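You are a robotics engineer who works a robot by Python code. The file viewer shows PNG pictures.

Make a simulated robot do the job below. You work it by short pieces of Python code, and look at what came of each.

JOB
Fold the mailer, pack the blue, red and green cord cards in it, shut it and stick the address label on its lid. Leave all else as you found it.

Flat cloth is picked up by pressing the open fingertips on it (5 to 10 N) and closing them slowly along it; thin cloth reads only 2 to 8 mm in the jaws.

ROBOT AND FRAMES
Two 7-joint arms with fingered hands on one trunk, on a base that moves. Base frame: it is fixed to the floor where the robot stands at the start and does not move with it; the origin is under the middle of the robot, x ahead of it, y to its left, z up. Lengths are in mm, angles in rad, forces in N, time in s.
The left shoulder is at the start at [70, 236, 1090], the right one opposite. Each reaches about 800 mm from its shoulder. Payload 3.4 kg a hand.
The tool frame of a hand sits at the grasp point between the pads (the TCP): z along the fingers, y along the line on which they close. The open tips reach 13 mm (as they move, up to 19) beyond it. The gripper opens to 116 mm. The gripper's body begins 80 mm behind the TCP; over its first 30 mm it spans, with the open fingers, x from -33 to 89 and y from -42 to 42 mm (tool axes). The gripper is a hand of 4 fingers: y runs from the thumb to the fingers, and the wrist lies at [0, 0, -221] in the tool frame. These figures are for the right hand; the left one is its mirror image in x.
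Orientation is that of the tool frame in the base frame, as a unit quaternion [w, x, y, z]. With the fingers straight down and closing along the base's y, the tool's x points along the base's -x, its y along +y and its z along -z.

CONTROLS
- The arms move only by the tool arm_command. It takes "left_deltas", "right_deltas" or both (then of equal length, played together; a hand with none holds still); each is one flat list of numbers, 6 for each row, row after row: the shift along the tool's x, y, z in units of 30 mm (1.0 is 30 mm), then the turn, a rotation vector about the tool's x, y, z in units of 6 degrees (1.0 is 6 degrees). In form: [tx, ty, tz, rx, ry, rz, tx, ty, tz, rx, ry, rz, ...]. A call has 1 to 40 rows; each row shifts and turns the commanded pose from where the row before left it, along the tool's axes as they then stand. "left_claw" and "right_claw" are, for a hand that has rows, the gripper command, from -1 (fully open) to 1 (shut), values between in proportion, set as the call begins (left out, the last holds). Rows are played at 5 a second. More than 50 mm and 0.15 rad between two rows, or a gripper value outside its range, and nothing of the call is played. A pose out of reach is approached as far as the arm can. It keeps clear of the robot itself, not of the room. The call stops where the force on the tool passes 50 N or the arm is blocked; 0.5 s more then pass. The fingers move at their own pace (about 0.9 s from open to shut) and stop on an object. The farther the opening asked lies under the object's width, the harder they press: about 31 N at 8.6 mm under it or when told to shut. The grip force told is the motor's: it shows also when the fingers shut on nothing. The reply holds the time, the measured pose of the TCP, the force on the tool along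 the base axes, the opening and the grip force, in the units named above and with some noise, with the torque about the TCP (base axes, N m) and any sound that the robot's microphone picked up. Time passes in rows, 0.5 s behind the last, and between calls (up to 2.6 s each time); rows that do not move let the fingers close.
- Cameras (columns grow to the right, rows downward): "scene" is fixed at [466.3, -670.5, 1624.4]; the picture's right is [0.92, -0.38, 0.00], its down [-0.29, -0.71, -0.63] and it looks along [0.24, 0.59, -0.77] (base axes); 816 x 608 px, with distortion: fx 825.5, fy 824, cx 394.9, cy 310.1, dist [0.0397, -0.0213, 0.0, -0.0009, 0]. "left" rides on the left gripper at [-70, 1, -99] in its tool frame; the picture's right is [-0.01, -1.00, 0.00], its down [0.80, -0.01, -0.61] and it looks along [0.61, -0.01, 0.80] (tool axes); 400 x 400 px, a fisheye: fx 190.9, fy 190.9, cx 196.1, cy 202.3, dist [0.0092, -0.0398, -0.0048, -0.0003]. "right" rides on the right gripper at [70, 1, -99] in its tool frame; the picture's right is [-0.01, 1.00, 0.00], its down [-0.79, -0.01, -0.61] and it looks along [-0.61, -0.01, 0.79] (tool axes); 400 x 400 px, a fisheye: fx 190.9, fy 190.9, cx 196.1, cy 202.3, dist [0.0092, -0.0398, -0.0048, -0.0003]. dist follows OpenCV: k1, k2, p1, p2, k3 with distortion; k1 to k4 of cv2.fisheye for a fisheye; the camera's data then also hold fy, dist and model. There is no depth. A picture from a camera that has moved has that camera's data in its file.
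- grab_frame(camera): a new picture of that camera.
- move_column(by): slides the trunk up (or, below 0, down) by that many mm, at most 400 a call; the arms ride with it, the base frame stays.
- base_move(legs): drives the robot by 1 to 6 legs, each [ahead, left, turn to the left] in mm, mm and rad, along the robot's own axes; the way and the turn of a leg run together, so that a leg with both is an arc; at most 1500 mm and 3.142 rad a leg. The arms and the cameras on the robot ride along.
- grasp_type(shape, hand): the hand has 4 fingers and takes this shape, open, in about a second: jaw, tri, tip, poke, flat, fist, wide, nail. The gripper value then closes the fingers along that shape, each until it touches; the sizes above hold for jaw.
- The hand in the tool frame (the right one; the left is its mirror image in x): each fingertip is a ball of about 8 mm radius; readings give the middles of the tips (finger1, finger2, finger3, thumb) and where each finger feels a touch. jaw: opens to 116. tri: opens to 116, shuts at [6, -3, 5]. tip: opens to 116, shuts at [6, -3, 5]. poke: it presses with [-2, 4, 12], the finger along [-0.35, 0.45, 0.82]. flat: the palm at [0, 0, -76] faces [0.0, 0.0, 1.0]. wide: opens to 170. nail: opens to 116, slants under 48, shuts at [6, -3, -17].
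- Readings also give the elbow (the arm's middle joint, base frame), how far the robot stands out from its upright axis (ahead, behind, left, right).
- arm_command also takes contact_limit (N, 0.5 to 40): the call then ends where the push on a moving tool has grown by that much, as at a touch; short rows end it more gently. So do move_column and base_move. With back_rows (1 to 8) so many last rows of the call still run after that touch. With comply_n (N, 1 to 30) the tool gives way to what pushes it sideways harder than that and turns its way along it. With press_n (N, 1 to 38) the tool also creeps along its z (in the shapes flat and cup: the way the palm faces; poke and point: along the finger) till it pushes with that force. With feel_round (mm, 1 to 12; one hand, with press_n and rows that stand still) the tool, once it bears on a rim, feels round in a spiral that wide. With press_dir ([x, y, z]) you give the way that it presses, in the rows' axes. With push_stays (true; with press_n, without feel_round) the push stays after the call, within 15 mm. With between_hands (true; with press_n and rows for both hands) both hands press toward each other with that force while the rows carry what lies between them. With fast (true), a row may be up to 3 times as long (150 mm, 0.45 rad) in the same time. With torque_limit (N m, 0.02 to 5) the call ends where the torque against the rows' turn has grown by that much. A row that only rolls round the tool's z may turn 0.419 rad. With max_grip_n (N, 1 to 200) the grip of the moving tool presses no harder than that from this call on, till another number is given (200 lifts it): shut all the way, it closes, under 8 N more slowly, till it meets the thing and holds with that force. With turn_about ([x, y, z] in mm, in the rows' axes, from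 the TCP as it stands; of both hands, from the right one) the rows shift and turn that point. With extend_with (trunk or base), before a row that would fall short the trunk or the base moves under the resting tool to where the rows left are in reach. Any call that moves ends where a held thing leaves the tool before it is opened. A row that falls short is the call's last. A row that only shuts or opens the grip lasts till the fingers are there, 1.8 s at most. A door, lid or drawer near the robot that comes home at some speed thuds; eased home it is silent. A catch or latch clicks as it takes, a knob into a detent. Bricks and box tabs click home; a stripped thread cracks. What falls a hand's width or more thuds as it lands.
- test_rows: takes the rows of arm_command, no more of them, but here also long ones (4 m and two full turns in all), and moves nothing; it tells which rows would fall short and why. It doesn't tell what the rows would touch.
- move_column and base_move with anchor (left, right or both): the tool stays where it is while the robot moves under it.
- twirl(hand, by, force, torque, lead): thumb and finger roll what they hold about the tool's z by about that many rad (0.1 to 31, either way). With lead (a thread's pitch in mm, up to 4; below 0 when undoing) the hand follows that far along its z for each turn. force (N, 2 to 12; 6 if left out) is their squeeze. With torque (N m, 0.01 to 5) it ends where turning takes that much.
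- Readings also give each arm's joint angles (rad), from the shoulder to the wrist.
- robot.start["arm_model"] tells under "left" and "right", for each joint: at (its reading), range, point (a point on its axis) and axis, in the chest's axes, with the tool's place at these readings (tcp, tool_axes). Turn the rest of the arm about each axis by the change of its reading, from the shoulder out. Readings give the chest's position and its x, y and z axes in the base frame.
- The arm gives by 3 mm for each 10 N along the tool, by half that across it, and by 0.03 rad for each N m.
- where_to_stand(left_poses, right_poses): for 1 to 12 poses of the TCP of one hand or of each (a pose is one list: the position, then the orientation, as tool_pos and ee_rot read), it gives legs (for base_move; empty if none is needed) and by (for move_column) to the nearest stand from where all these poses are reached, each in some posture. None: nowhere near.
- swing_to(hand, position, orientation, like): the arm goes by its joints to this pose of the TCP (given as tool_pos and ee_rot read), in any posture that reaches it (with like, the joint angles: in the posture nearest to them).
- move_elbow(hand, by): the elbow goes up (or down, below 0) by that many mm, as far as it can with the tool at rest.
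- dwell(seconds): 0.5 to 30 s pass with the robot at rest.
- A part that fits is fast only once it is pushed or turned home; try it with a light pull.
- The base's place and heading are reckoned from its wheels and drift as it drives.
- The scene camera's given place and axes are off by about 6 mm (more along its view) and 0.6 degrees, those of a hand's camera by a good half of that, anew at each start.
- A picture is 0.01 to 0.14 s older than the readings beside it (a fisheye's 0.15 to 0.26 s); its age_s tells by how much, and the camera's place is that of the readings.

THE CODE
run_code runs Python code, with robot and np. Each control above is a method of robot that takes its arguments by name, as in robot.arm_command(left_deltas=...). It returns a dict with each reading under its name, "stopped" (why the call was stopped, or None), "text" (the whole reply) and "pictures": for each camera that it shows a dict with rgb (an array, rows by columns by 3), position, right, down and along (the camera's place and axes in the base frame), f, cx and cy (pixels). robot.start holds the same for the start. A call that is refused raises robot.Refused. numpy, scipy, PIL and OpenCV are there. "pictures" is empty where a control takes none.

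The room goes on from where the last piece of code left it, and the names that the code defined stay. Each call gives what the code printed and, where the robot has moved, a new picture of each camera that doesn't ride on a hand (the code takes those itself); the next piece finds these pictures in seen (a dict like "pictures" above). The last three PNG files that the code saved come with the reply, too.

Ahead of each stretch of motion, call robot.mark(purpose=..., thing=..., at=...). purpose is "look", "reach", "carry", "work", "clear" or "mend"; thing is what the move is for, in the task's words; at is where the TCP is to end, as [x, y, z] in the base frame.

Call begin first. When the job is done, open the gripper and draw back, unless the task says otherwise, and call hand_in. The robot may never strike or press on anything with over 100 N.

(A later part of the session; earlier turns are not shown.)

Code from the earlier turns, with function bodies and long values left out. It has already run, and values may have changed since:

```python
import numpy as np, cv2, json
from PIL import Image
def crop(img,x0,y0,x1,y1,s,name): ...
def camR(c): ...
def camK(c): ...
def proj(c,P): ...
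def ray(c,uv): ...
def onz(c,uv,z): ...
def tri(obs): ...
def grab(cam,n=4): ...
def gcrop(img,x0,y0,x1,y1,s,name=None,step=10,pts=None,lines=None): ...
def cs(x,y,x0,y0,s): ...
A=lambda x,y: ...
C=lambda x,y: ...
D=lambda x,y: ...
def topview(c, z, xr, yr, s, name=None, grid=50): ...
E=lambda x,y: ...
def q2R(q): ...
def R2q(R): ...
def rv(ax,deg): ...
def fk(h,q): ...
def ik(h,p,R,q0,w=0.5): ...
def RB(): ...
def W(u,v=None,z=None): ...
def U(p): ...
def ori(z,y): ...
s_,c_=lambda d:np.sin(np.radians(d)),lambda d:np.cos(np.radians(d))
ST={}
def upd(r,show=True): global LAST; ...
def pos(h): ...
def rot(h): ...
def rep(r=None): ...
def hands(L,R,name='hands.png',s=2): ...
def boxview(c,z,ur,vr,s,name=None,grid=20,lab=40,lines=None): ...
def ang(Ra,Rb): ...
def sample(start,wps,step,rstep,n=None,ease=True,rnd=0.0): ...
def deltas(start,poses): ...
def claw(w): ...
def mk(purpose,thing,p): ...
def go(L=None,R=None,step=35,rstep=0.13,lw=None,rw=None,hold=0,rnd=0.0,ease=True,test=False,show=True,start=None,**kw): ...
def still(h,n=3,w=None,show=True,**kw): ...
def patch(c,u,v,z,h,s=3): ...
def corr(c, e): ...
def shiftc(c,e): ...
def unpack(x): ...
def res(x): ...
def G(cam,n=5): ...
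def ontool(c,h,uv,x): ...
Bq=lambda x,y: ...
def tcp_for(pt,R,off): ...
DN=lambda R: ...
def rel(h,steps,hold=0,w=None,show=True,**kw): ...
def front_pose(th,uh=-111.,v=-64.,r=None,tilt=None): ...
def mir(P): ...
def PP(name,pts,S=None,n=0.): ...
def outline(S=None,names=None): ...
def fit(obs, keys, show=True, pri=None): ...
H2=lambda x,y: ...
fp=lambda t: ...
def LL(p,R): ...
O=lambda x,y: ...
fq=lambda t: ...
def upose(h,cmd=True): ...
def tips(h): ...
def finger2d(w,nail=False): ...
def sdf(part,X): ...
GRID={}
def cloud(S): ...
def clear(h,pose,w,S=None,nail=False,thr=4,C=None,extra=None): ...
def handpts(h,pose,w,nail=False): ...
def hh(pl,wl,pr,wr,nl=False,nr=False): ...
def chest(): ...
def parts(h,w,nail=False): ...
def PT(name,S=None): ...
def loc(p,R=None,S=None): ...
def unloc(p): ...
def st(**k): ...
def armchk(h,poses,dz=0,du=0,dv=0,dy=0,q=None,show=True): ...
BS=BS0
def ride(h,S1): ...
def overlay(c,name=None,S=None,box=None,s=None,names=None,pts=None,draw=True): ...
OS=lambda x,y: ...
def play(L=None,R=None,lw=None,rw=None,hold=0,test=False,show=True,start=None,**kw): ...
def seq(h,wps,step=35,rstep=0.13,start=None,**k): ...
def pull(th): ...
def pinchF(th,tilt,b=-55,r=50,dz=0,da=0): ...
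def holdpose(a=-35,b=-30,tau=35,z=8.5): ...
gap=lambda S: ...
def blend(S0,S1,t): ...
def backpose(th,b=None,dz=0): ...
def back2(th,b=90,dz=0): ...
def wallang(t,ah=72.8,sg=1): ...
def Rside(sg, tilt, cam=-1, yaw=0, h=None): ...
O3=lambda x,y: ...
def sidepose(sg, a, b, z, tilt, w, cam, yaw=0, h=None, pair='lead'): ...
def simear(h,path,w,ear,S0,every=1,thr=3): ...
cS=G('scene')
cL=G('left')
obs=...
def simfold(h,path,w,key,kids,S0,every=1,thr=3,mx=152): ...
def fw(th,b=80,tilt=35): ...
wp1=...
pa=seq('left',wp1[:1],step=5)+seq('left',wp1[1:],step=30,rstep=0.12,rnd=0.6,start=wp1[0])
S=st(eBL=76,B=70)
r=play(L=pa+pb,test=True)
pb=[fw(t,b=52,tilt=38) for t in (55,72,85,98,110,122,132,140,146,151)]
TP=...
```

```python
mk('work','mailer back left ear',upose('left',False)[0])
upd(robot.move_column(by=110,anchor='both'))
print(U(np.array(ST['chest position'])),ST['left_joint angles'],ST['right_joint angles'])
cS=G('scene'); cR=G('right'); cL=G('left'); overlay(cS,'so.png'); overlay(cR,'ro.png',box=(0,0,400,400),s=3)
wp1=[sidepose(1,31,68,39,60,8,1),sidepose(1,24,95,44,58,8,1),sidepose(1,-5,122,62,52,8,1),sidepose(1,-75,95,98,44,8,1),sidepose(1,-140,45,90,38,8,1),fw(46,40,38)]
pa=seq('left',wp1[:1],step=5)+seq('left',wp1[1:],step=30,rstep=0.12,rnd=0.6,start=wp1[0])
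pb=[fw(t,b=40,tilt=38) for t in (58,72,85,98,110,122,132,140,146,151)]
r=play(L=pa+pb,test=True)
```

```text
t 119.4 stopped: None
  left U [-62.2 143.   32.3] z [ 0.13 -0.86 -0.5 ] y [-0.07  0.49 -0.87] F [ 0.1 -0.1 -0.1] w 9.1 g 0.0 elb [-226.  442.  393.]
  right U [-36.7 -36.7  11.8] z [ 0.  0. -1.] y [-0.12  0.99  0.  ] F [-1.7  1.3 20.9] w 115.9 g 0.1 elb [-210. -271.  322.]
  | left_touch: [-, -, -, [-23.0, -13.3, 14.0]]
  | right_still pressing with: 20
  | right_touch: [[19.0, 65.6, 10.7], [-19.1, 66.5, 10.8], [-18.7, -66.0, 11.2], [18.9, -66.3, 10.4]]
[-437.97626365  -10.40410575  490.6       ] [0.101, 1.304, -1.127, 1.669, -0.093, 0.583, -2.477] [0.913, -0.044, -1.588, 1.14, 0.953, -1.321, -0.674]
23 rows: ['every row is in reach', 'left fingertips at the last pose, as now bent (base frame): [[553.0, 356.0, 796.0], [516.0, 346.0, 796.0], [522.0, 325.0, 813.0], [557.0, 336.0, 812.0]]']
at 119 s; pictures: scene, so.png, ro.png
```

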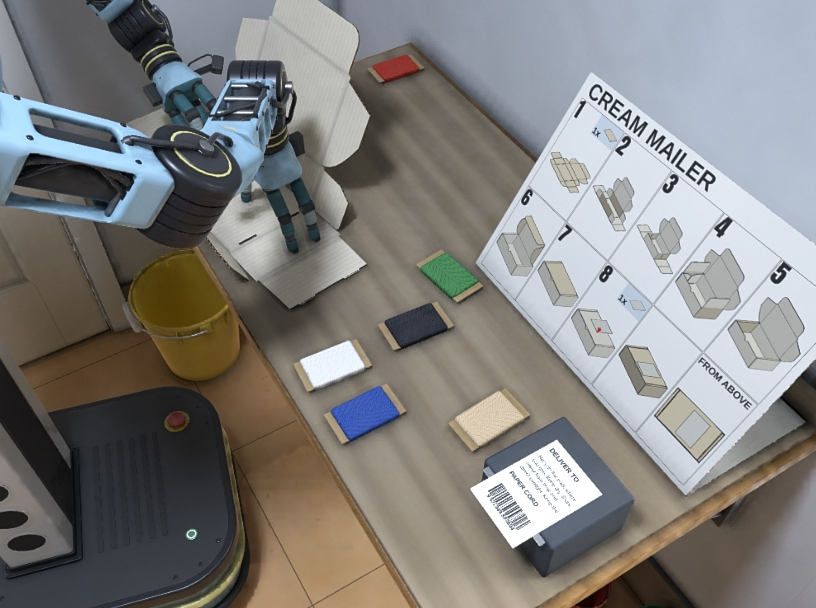

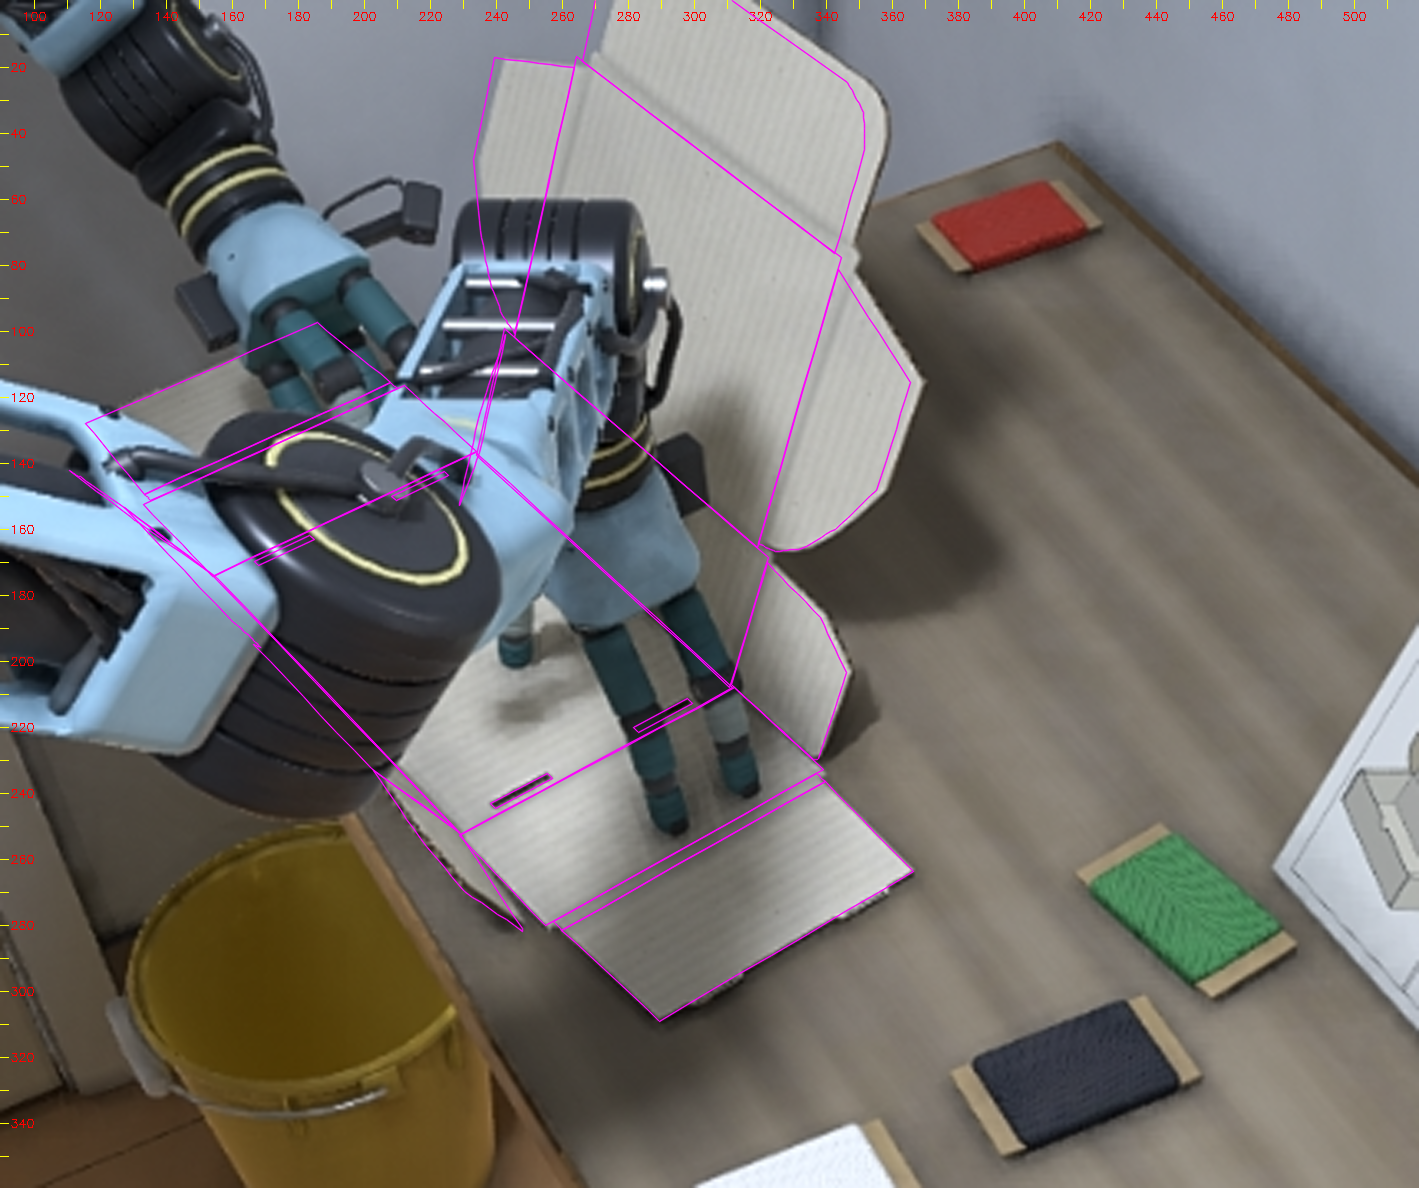

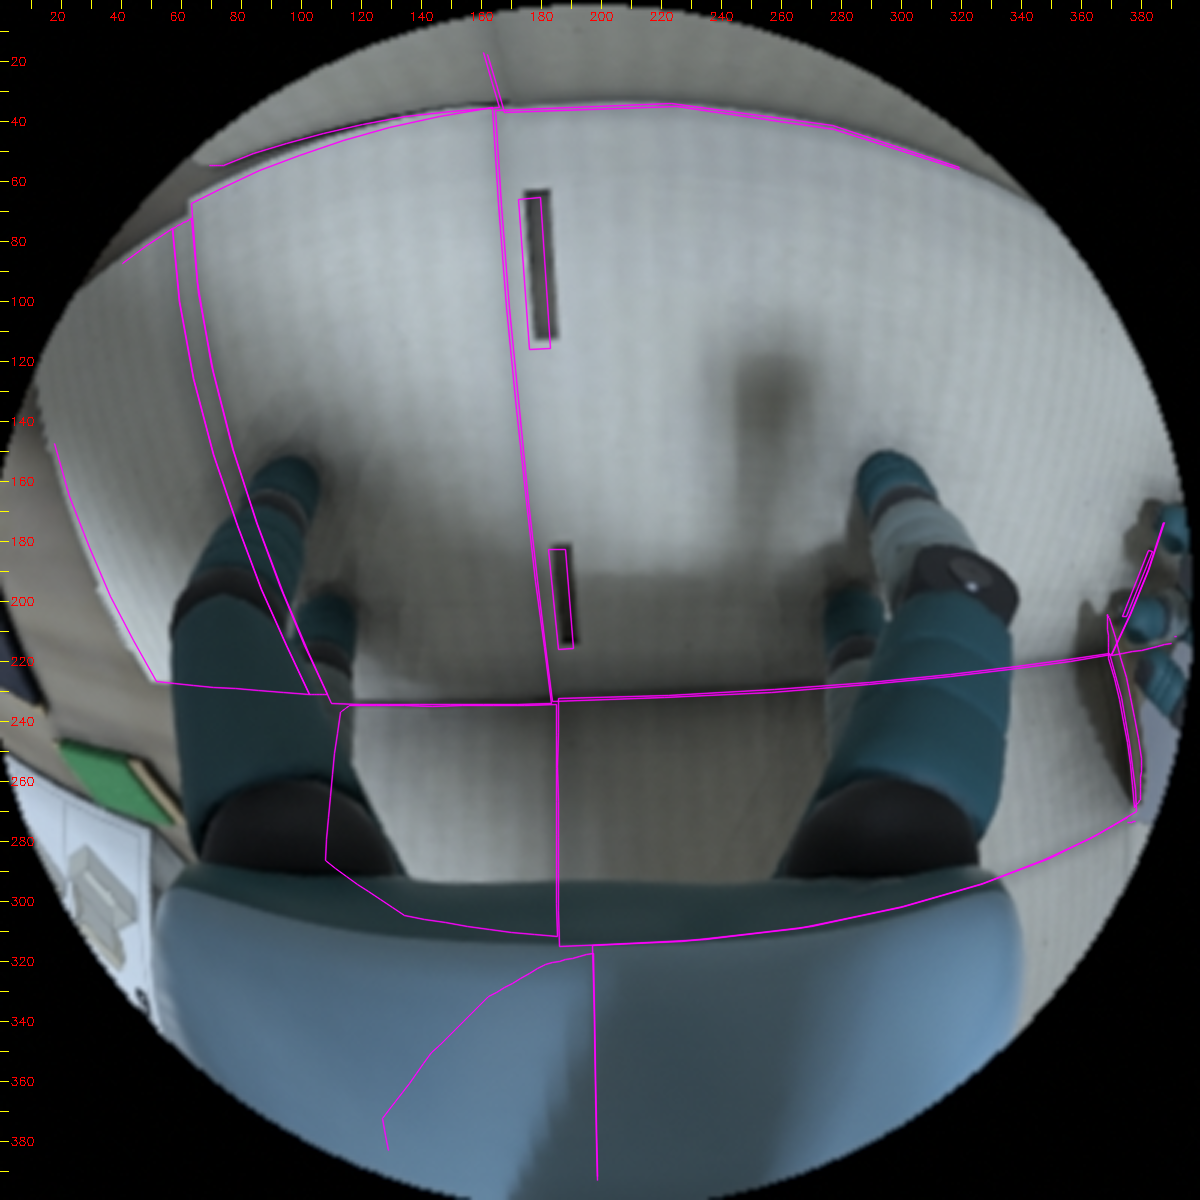

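```python
pa=seq('left',wp1[1:],step=30,rstep=0.12,rnd=0.6)
S=st(eBL=74,B=69)
for i,P in enumerate(pa): print(i,unloc(P[0]).round(),clear('left',P,8,S,thr=6)[:2])
mk('reach','mailer front wall',pa[-1][0])
play(L=pa)
cS=G('scene'); cR=G('right'); cL=G('left'); BS.update(eBL=73,B=69)
overlay(cS,'so.png'); overlay(cL,'lo.png',box=(0,0,400,400),s=3); overlay(cR,'ro.png',box=(280,130,400,330),s=6,names=['eBL','B'])
```

```text
0 [23. 96. 35.] [(-9.1, 'eBL', 'f1m'), (-7.3, 'eBL', 'f1d')]
1 [ 11. 118.  45.] [(-7.3, 'eBL', 'f1d'), (1.5, 'eBL', 'thm')]
2 [ -9. 129.  58.] [(3.5, 'eBL', 'f1d')]
3 [-33. 123.  71.] []
4 [-57. 114.  83.] []
5 [-81. 102.  91.] []
6 [-104.   85.   90.] []
7 [-126.   68.   88.] []
8 [-138.   55.   74.] []
9 [-137.   47.   47.] [(2.3, 'F', 'f1p'), (4.3, 'eFL', 'f1p')]
10 [-136.   43.   34.] [(1.2, 'F', 'f1p'), (2.3, 'F', 'thm')]
t 122.2 stopped: None
  left U [-214.2   78.9   34.4] z [ 0.09 -0.61 -0.79] y [-0.12  0.78 -0.62] F [-0.2  0.   0.3] w 9.1 g 0.1 elb [-209.  441.  409.]
  right U [-36.6 -36.9  11.6] z [ 0. -0. -1.] y [-0.12  0.99 -0.  ] F [-1.3  0.3 17.8] w 114.6 g 0.1 elb [-210. -271.  322.]
  | right_still pressing with: 20
  | right_touch: [[18.8, 65.6, 10.0], [-18.6, 66.2, 10.6], [-19.1, -66.2, 10.9], [18.4, -65.2, 10.0]]
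  | left joints allow a turn about the tool's z of: [1.047, -6.283]
at 122 s; pictures: scene, so.png, lo.png, ro.png
```

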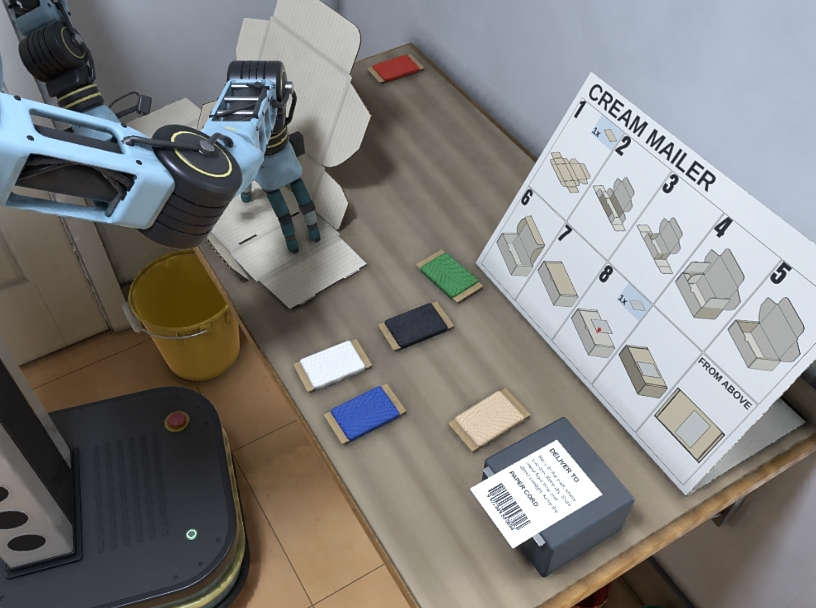

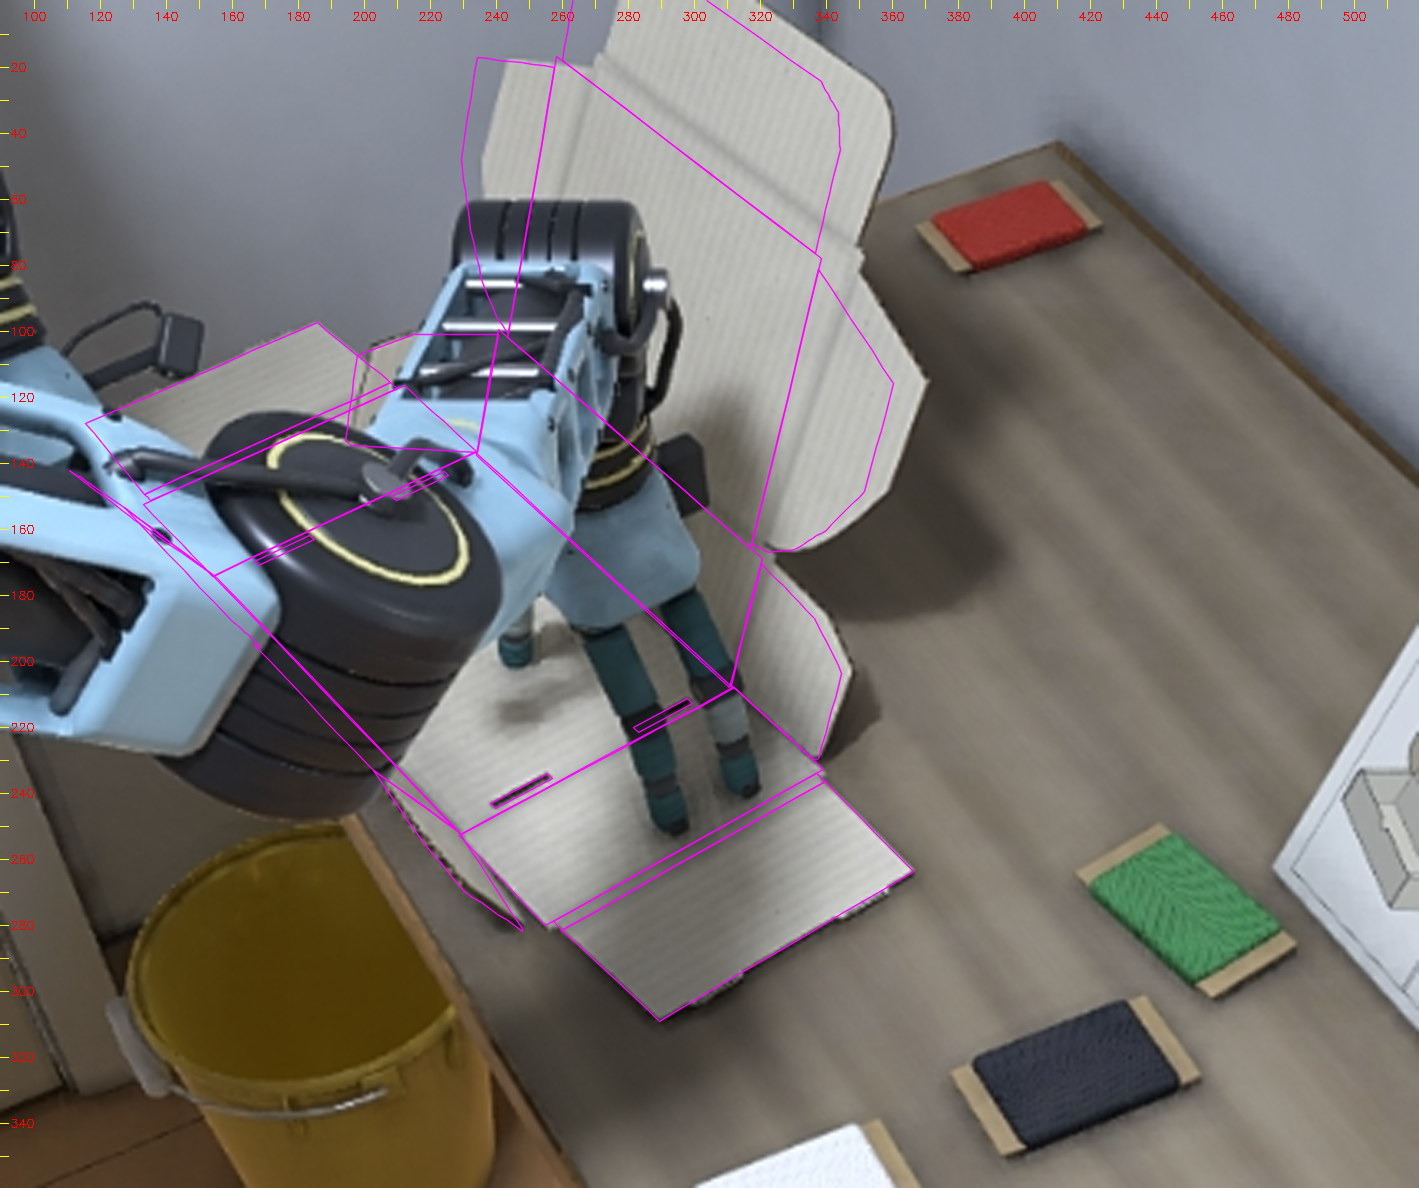

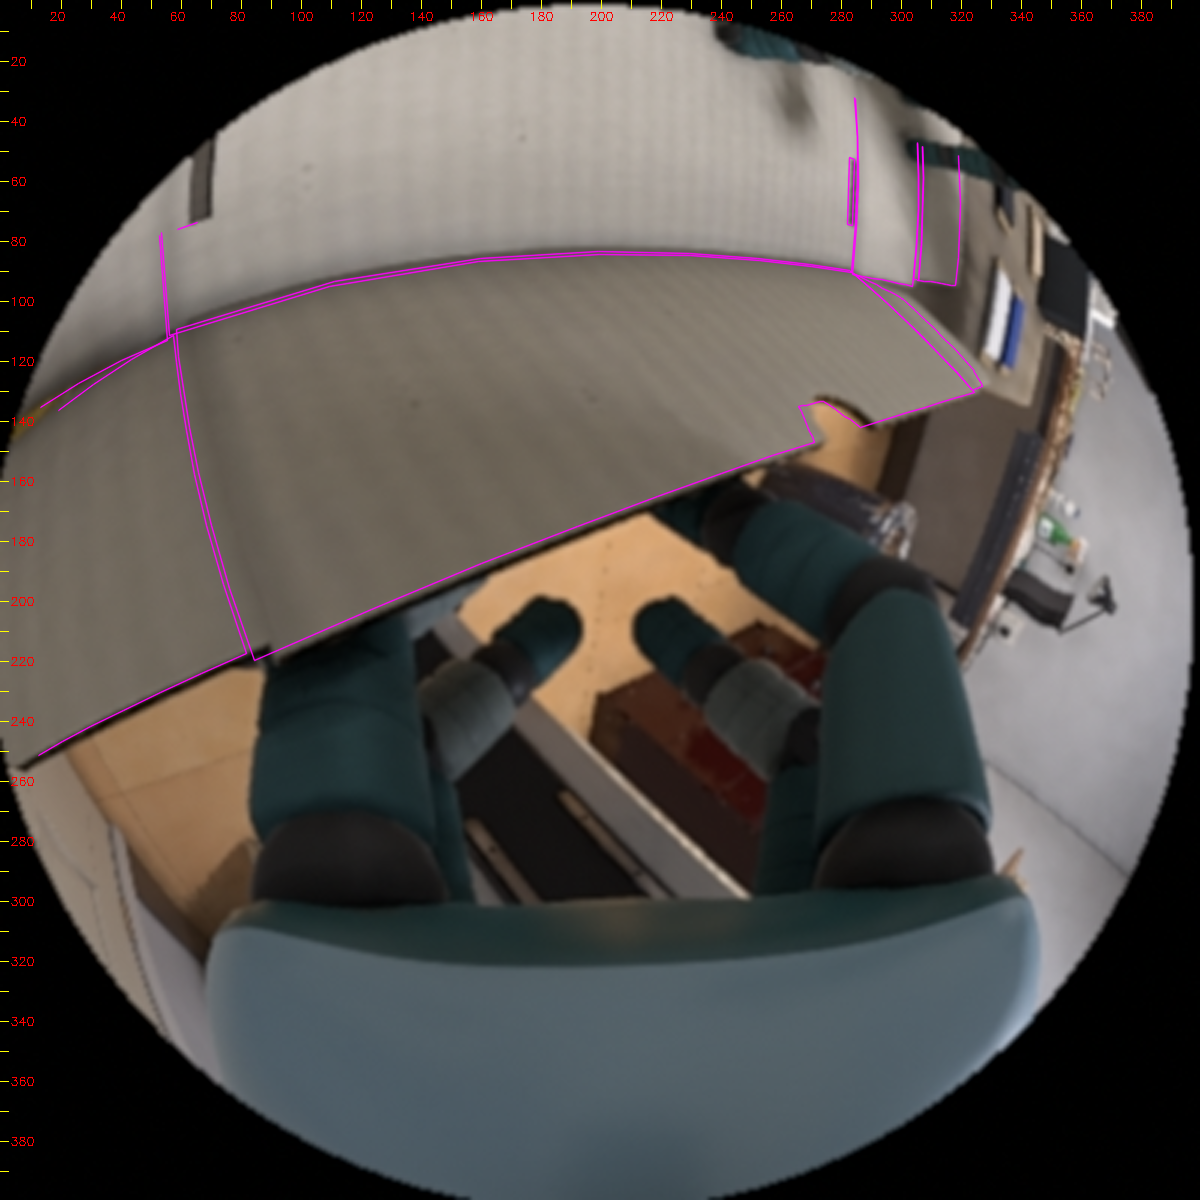

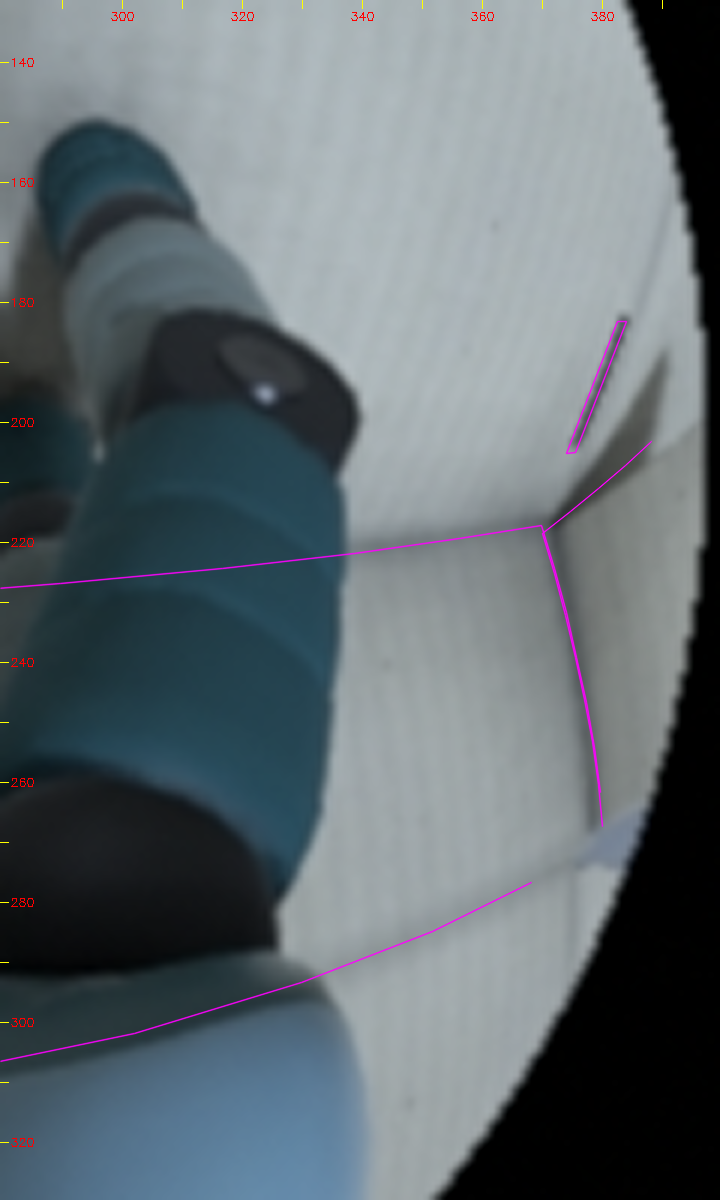

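```python
BS.update(B=63.5,eBL=72,F=61,u=-73.4,v=57.8)
pb=[fw(t,b=40,tilt=38) for t in (58,72,86,100,113,125,135,143,149)]
mk('work','mailer front wall',pb[-1][0])
play(L=pb)
cL=G('left'); overlay(cL,'lo.png',S=st(F=148,eFL=0),box=(0,0,400,400),s=3)
print(unloc(tips('left')).round(1),wallang(tips('left')[0],-72.8,-1))
```

```text
t 124.7 stopped: None
  left U [-132.    93.9   49.1] z [ 0.09 -0.61 -0.79] y [-0.12  0.78 -0.61] F [-8.   1.4  4.9] w 9.0 g 0.0 elb [-189.  443.  441.]
  right U [-35.9 -37.5  11.5] z [ 0.01  0.   -1.  ] y [-0.11  0.99  0.  ] F [ 3.   0.7 19. ] w 114.6 g 0.0 elb [-210. -272.  325.]
  | left_touch: [[-23.2, 9.1, 12.6], -, -, -]
  | right_still pressing with: 20
  | right_touch: [[19.7, 65.9, 9.3], [-19.0, 66.0, 10.4], [-19.1, -65.9, 9.4], [18.8, -66.7, 10.5]]
  | left joints allow a turn about the tool's z of: [0.698, -6.283]
[[-33.2  49.8  41.7]
 [-71.1  52.   37.5]
 [-71.7  30.3  53. ]
 [-34.4  31.   53.1]] 142.52965740705272
at 125 s; pictures: scene, lo.png
```

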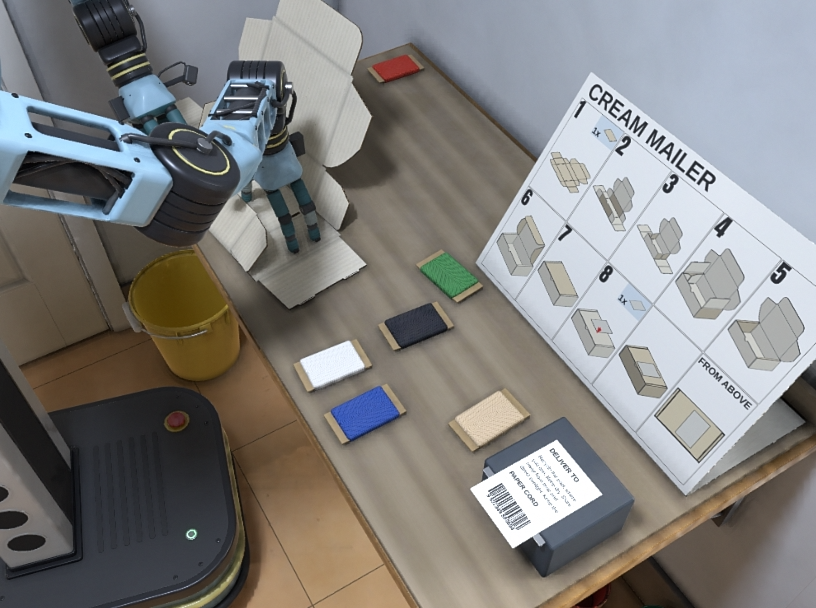

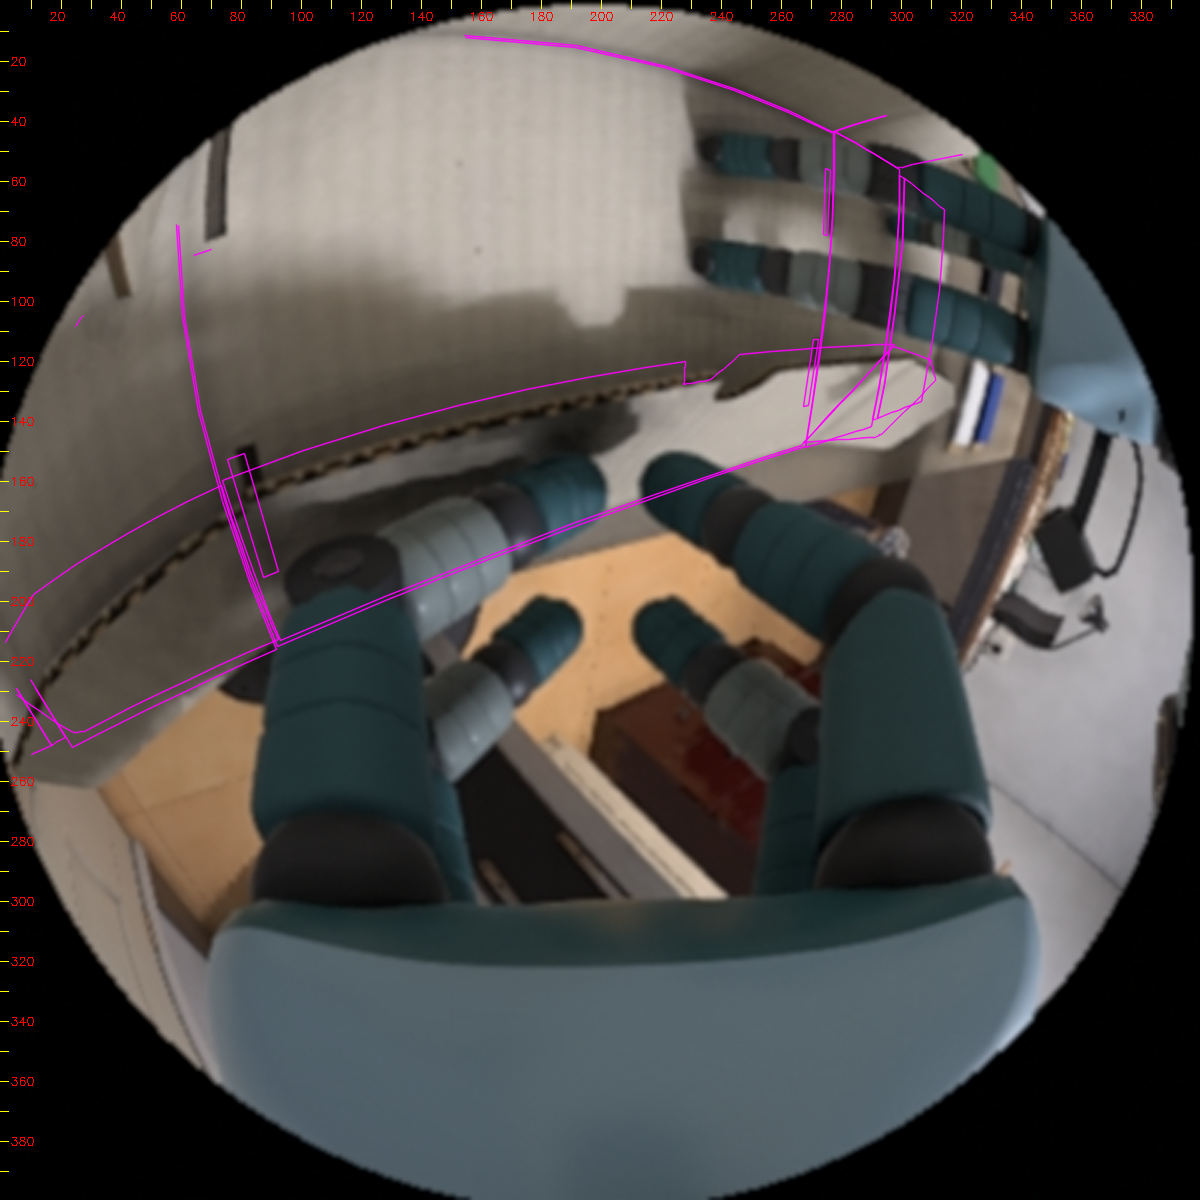

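```python
cS=G('scene',8); cR=G('right',8)
a=overlay(cS,None,S=st(F=140,eFR=-8),box=(200,190,290,290),s=8,names=['F','eFR','oR']); b=overlay(cS,None,box=(200,190,290,290),s=8,draw=False)
Image.fromarray(np.hstack([a,b])).save('so.png')
overlay(cR,'ro.png',S=st(F=140,eFR=-8),box=(0,0,400,200),s=3.5,names=['F','eFR','oR'])
a=overlay(cL,None,S=st(F=140,eFL=-8),box=(0,140,120,280),s=6,names=['F','eFL','oL']); b=overlay(cL,None,box=(0,140,120,280),s=6,draw=False)
Image.fromarray(np.hstack([a,b])).save('lo.png')
```

```text
at 125 s; pictures: so.png, ro.png, lo.png
```

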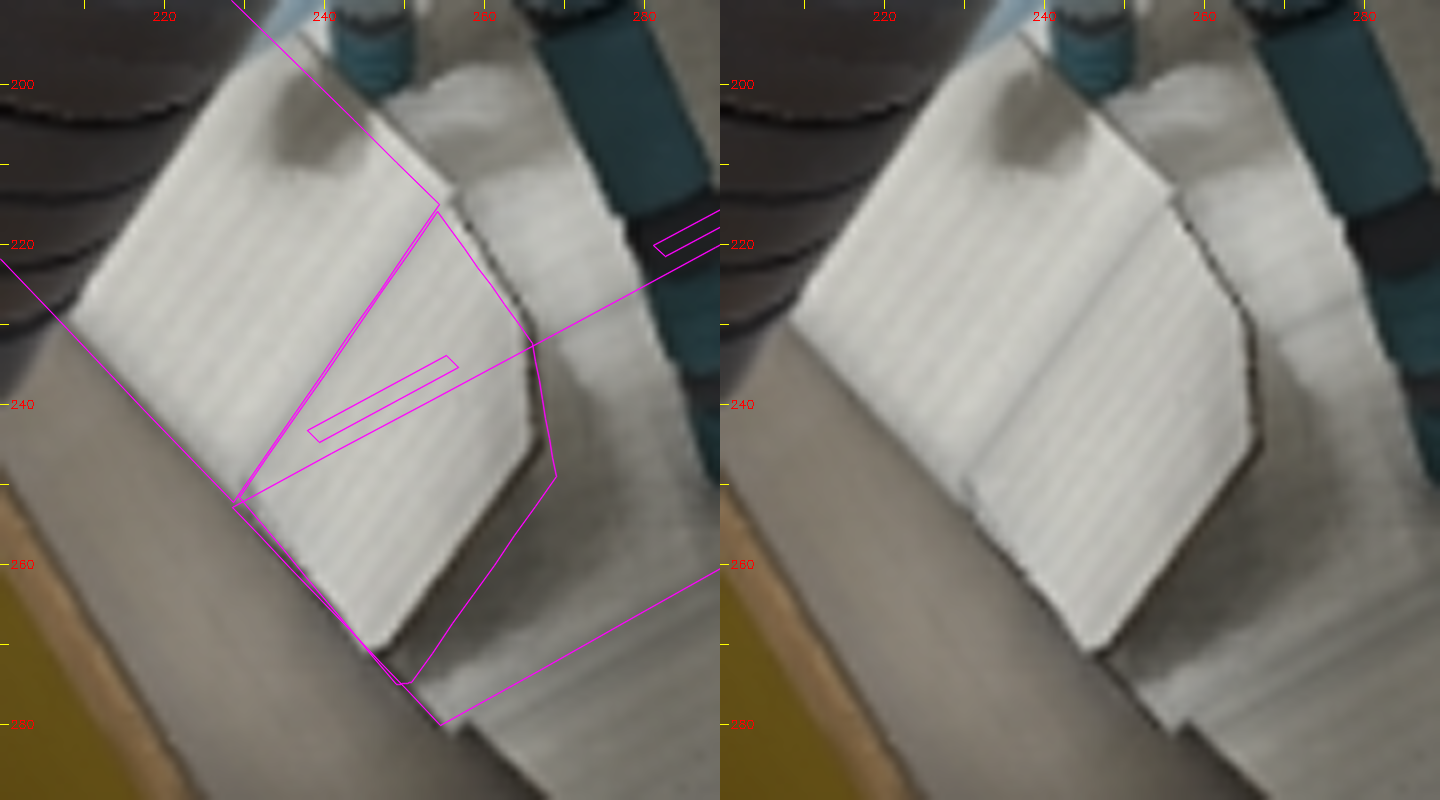

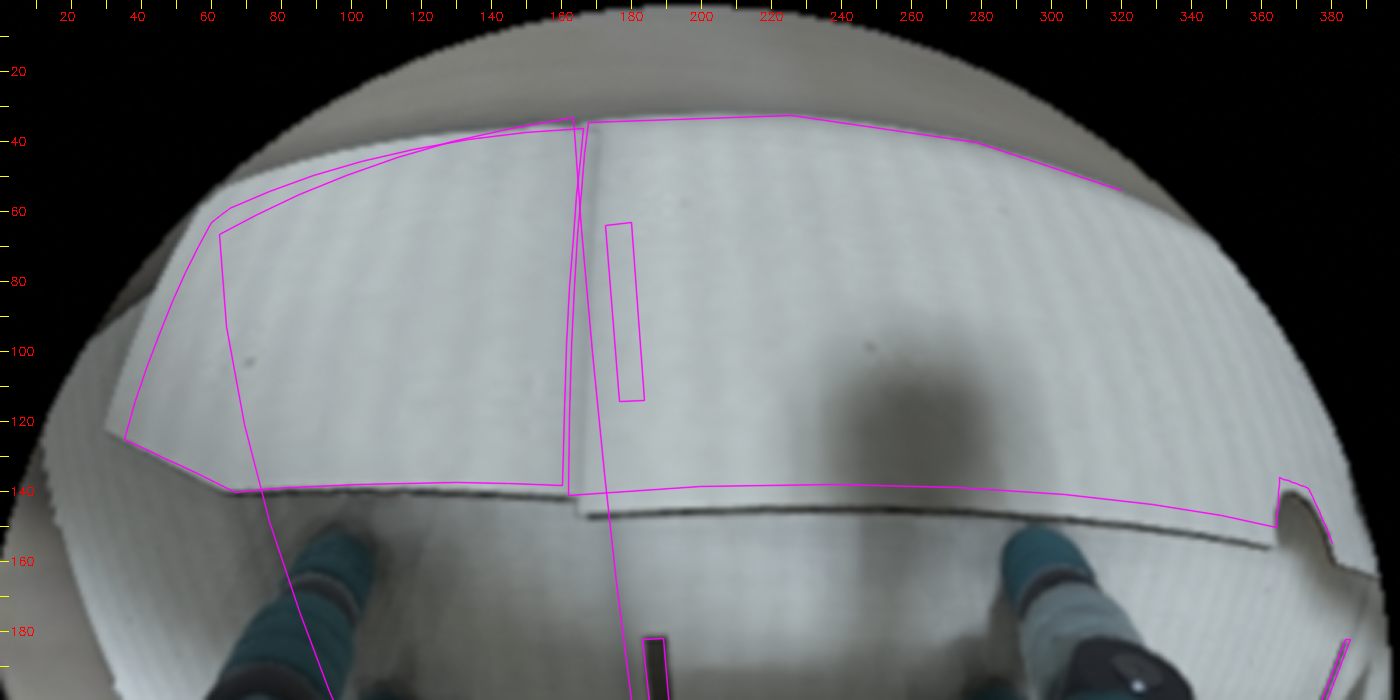

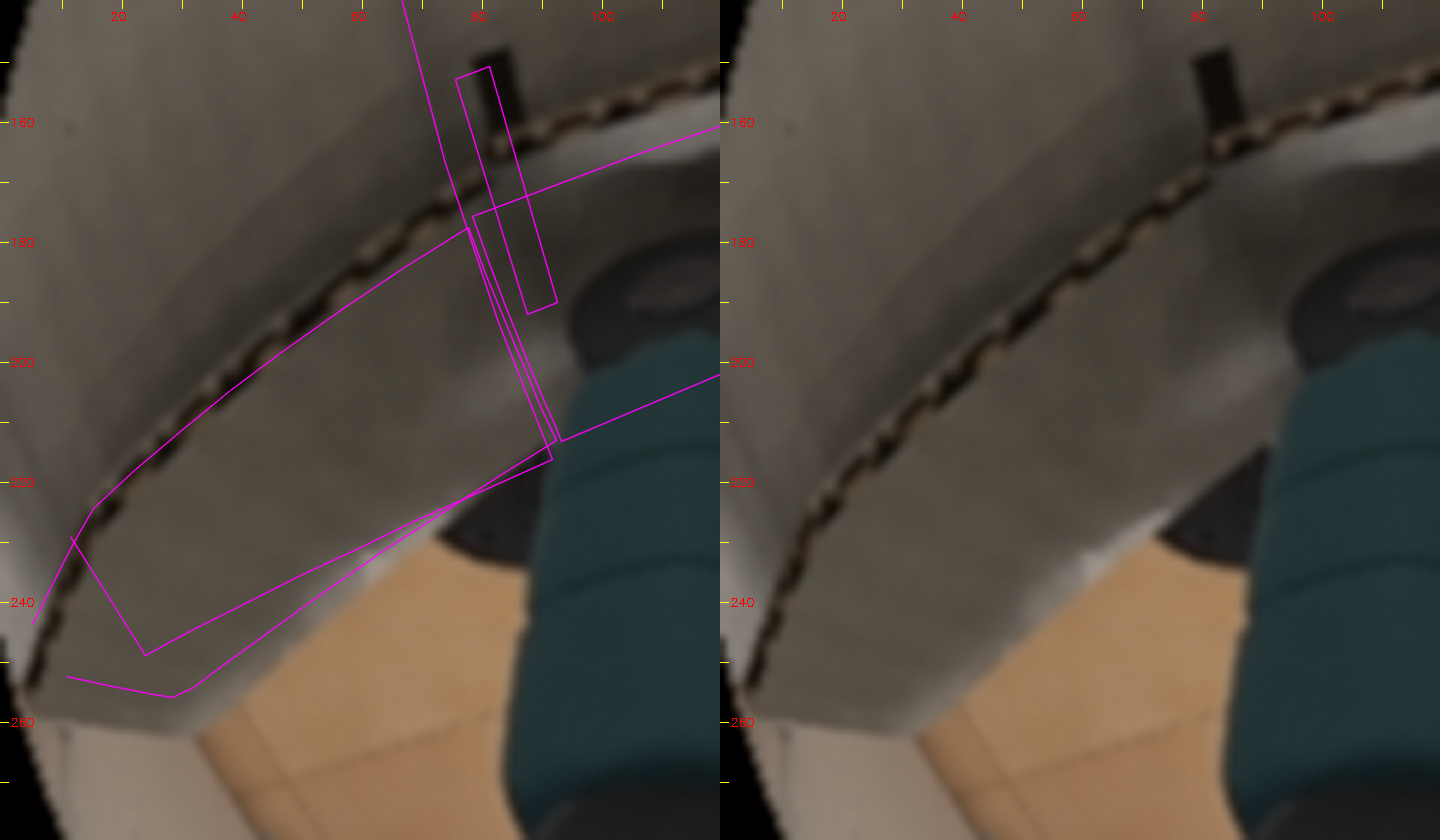

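```python
wp=[fw(125,44,38),fw(100,58,39),fw(72,85,41),sidepose(1,-136,140,43,45,8,1)]
pa=seq('left',wp,step=25,rstep=0.12,rnd=0.4)
wq=[sidepose(1,a,b,z,t,8,1) for a,b,z,t in ((-105,149,38,45),(-70,142,38,45),(-46,130,38,45),(-32,118,38,45),(-26,100,38,45),(-27,68,38,45))]
pq=seq('left',wq,step=15,rnd=0.6,start=wp[-1])
S=st(F=76,eFL=-10,eFR=-10)
for i,P in enumerate(pa): print(i,unloc(P[0]).round(),clear('left',P,8,S,thr=4)[:2])
simfold('left',pq,8,'eFL',['eFL'],st(F=74,eFL=-10))
play(L=pa+pq,test=True)
mk('reach','mailer front left ear',pa[-1][0])
play(L=pa)
cS=G('scene'); cL=G('left'); BS.update(F=76,eFL=-8,eFR=-8)
overlay(cS,'so.png'); overlay(cL,'lo.png',box=(0,0,400,400),s=3)
```

```text
0 [-61.  45.  53.] [(-5.3, 'F', 'f2d'), (-4.9, 'F', 'f2m')]
1 [-79.  53.  59.] [(-2.2, 'F', 'f2p'), (-1.6, 'eFL', 'f2p')]
2 [-96.  66.  57.] [(-2.2, 'F', 'f1m'), (-2.0, 'F', 'f1d')]
3 [-111.   82.   52.] [(-10.6, 'eFL', 'f1p'), (-8.3, 'eFL', 'f1m')]
4 [-120.  100.   48.] [(-5.0, 'eFL', 'f1p'), (-1.4, 'eFL', 'f1m')]
5 [-127.  121.   44.] [(0.4, 'eFL', 'f1p'), (2.0, 'eFL', 'f1m')]
6 [-133.  142.   40.] []
7 [-136.  152.   38.] []
0 [-129.  154.   37.] eFL -10 None []
1 [-115.  158.   35.] eFL 8 ('eFL', 'thm') []
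2 [-100.  160.   33.] eFL 26 ('eFL', 'thm') []
3 [-86. 157.  33.] eFL 44 ('eFL', 'thm') []
4 [-71. 154.  33.] eFL 56 ('eFL', 'thm') []
5 [-58. 148.  33.] eFL 68 ('eFL', 'thm') []
6 [-45. 140.  33.] eFL 80 ('eFL', 'thd') []
7 [-34. 130.  33.] eFL 90 ('eFL', 'thd') []
8 [-28. 117.  33.] eFL 110 ('eFL', 'f3d') []
9 [-26. 102.  33.] eFL 130 ('eFL', 'f3d') []
10 [-27.  87.  33.] eFL 144 ('eFL', 'f3d') []
11 [-27.  80.  33.] eFL 148 ('eFL', 'f3d') []
20 rows: ['left hand would fall short: row 14, 16, 17, 18, 19, 20 (row 14: joint 5 at its end (1 is at the shoulder); short by 5.0 mm and 0.0 rad; another posture of the arm reaches the last pose; with extend_with the robot looks for a place from which the rows are in reach)', 'left fingertips at the last pose, as now bent (base frame): [[566.0, 396.0, 786.0], [529.0, 386.0, 782.0], [534.0, 368.0, 801.0], [569.0, 379.0, 800.0]]']
t 127.2 stopped: None
  left U [-230.   188.8   33.1] z [ 0.11 -0.7  -0.71] y [-0.11  0.7  -0.71] F [-0.6  0.1 -0.6] w 9.0 g 0.1 elb [-240.  464.  472.]
  right U [-35.7 -37.7  11.8] z [ 0.01  0.   -1.  ] y [-0.11  0.99  0.  ] F [ 0.1 -0.5 19.1] w 114.9 g 0.2 elb [-209. -272.  326.]
  | right_still pressing with: 20
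  | right_touch: [[18.5, 66.4, 11.4], [-18.6, 66.5, 11.0], [-18.9, -66.4, 10.2], [19.8, -66.0, 10.2]]
  | left joints allow a turn about the tool's z of: [2.443, -3.491]
at 127 s; pictures: scene, so.png, lo.png
```

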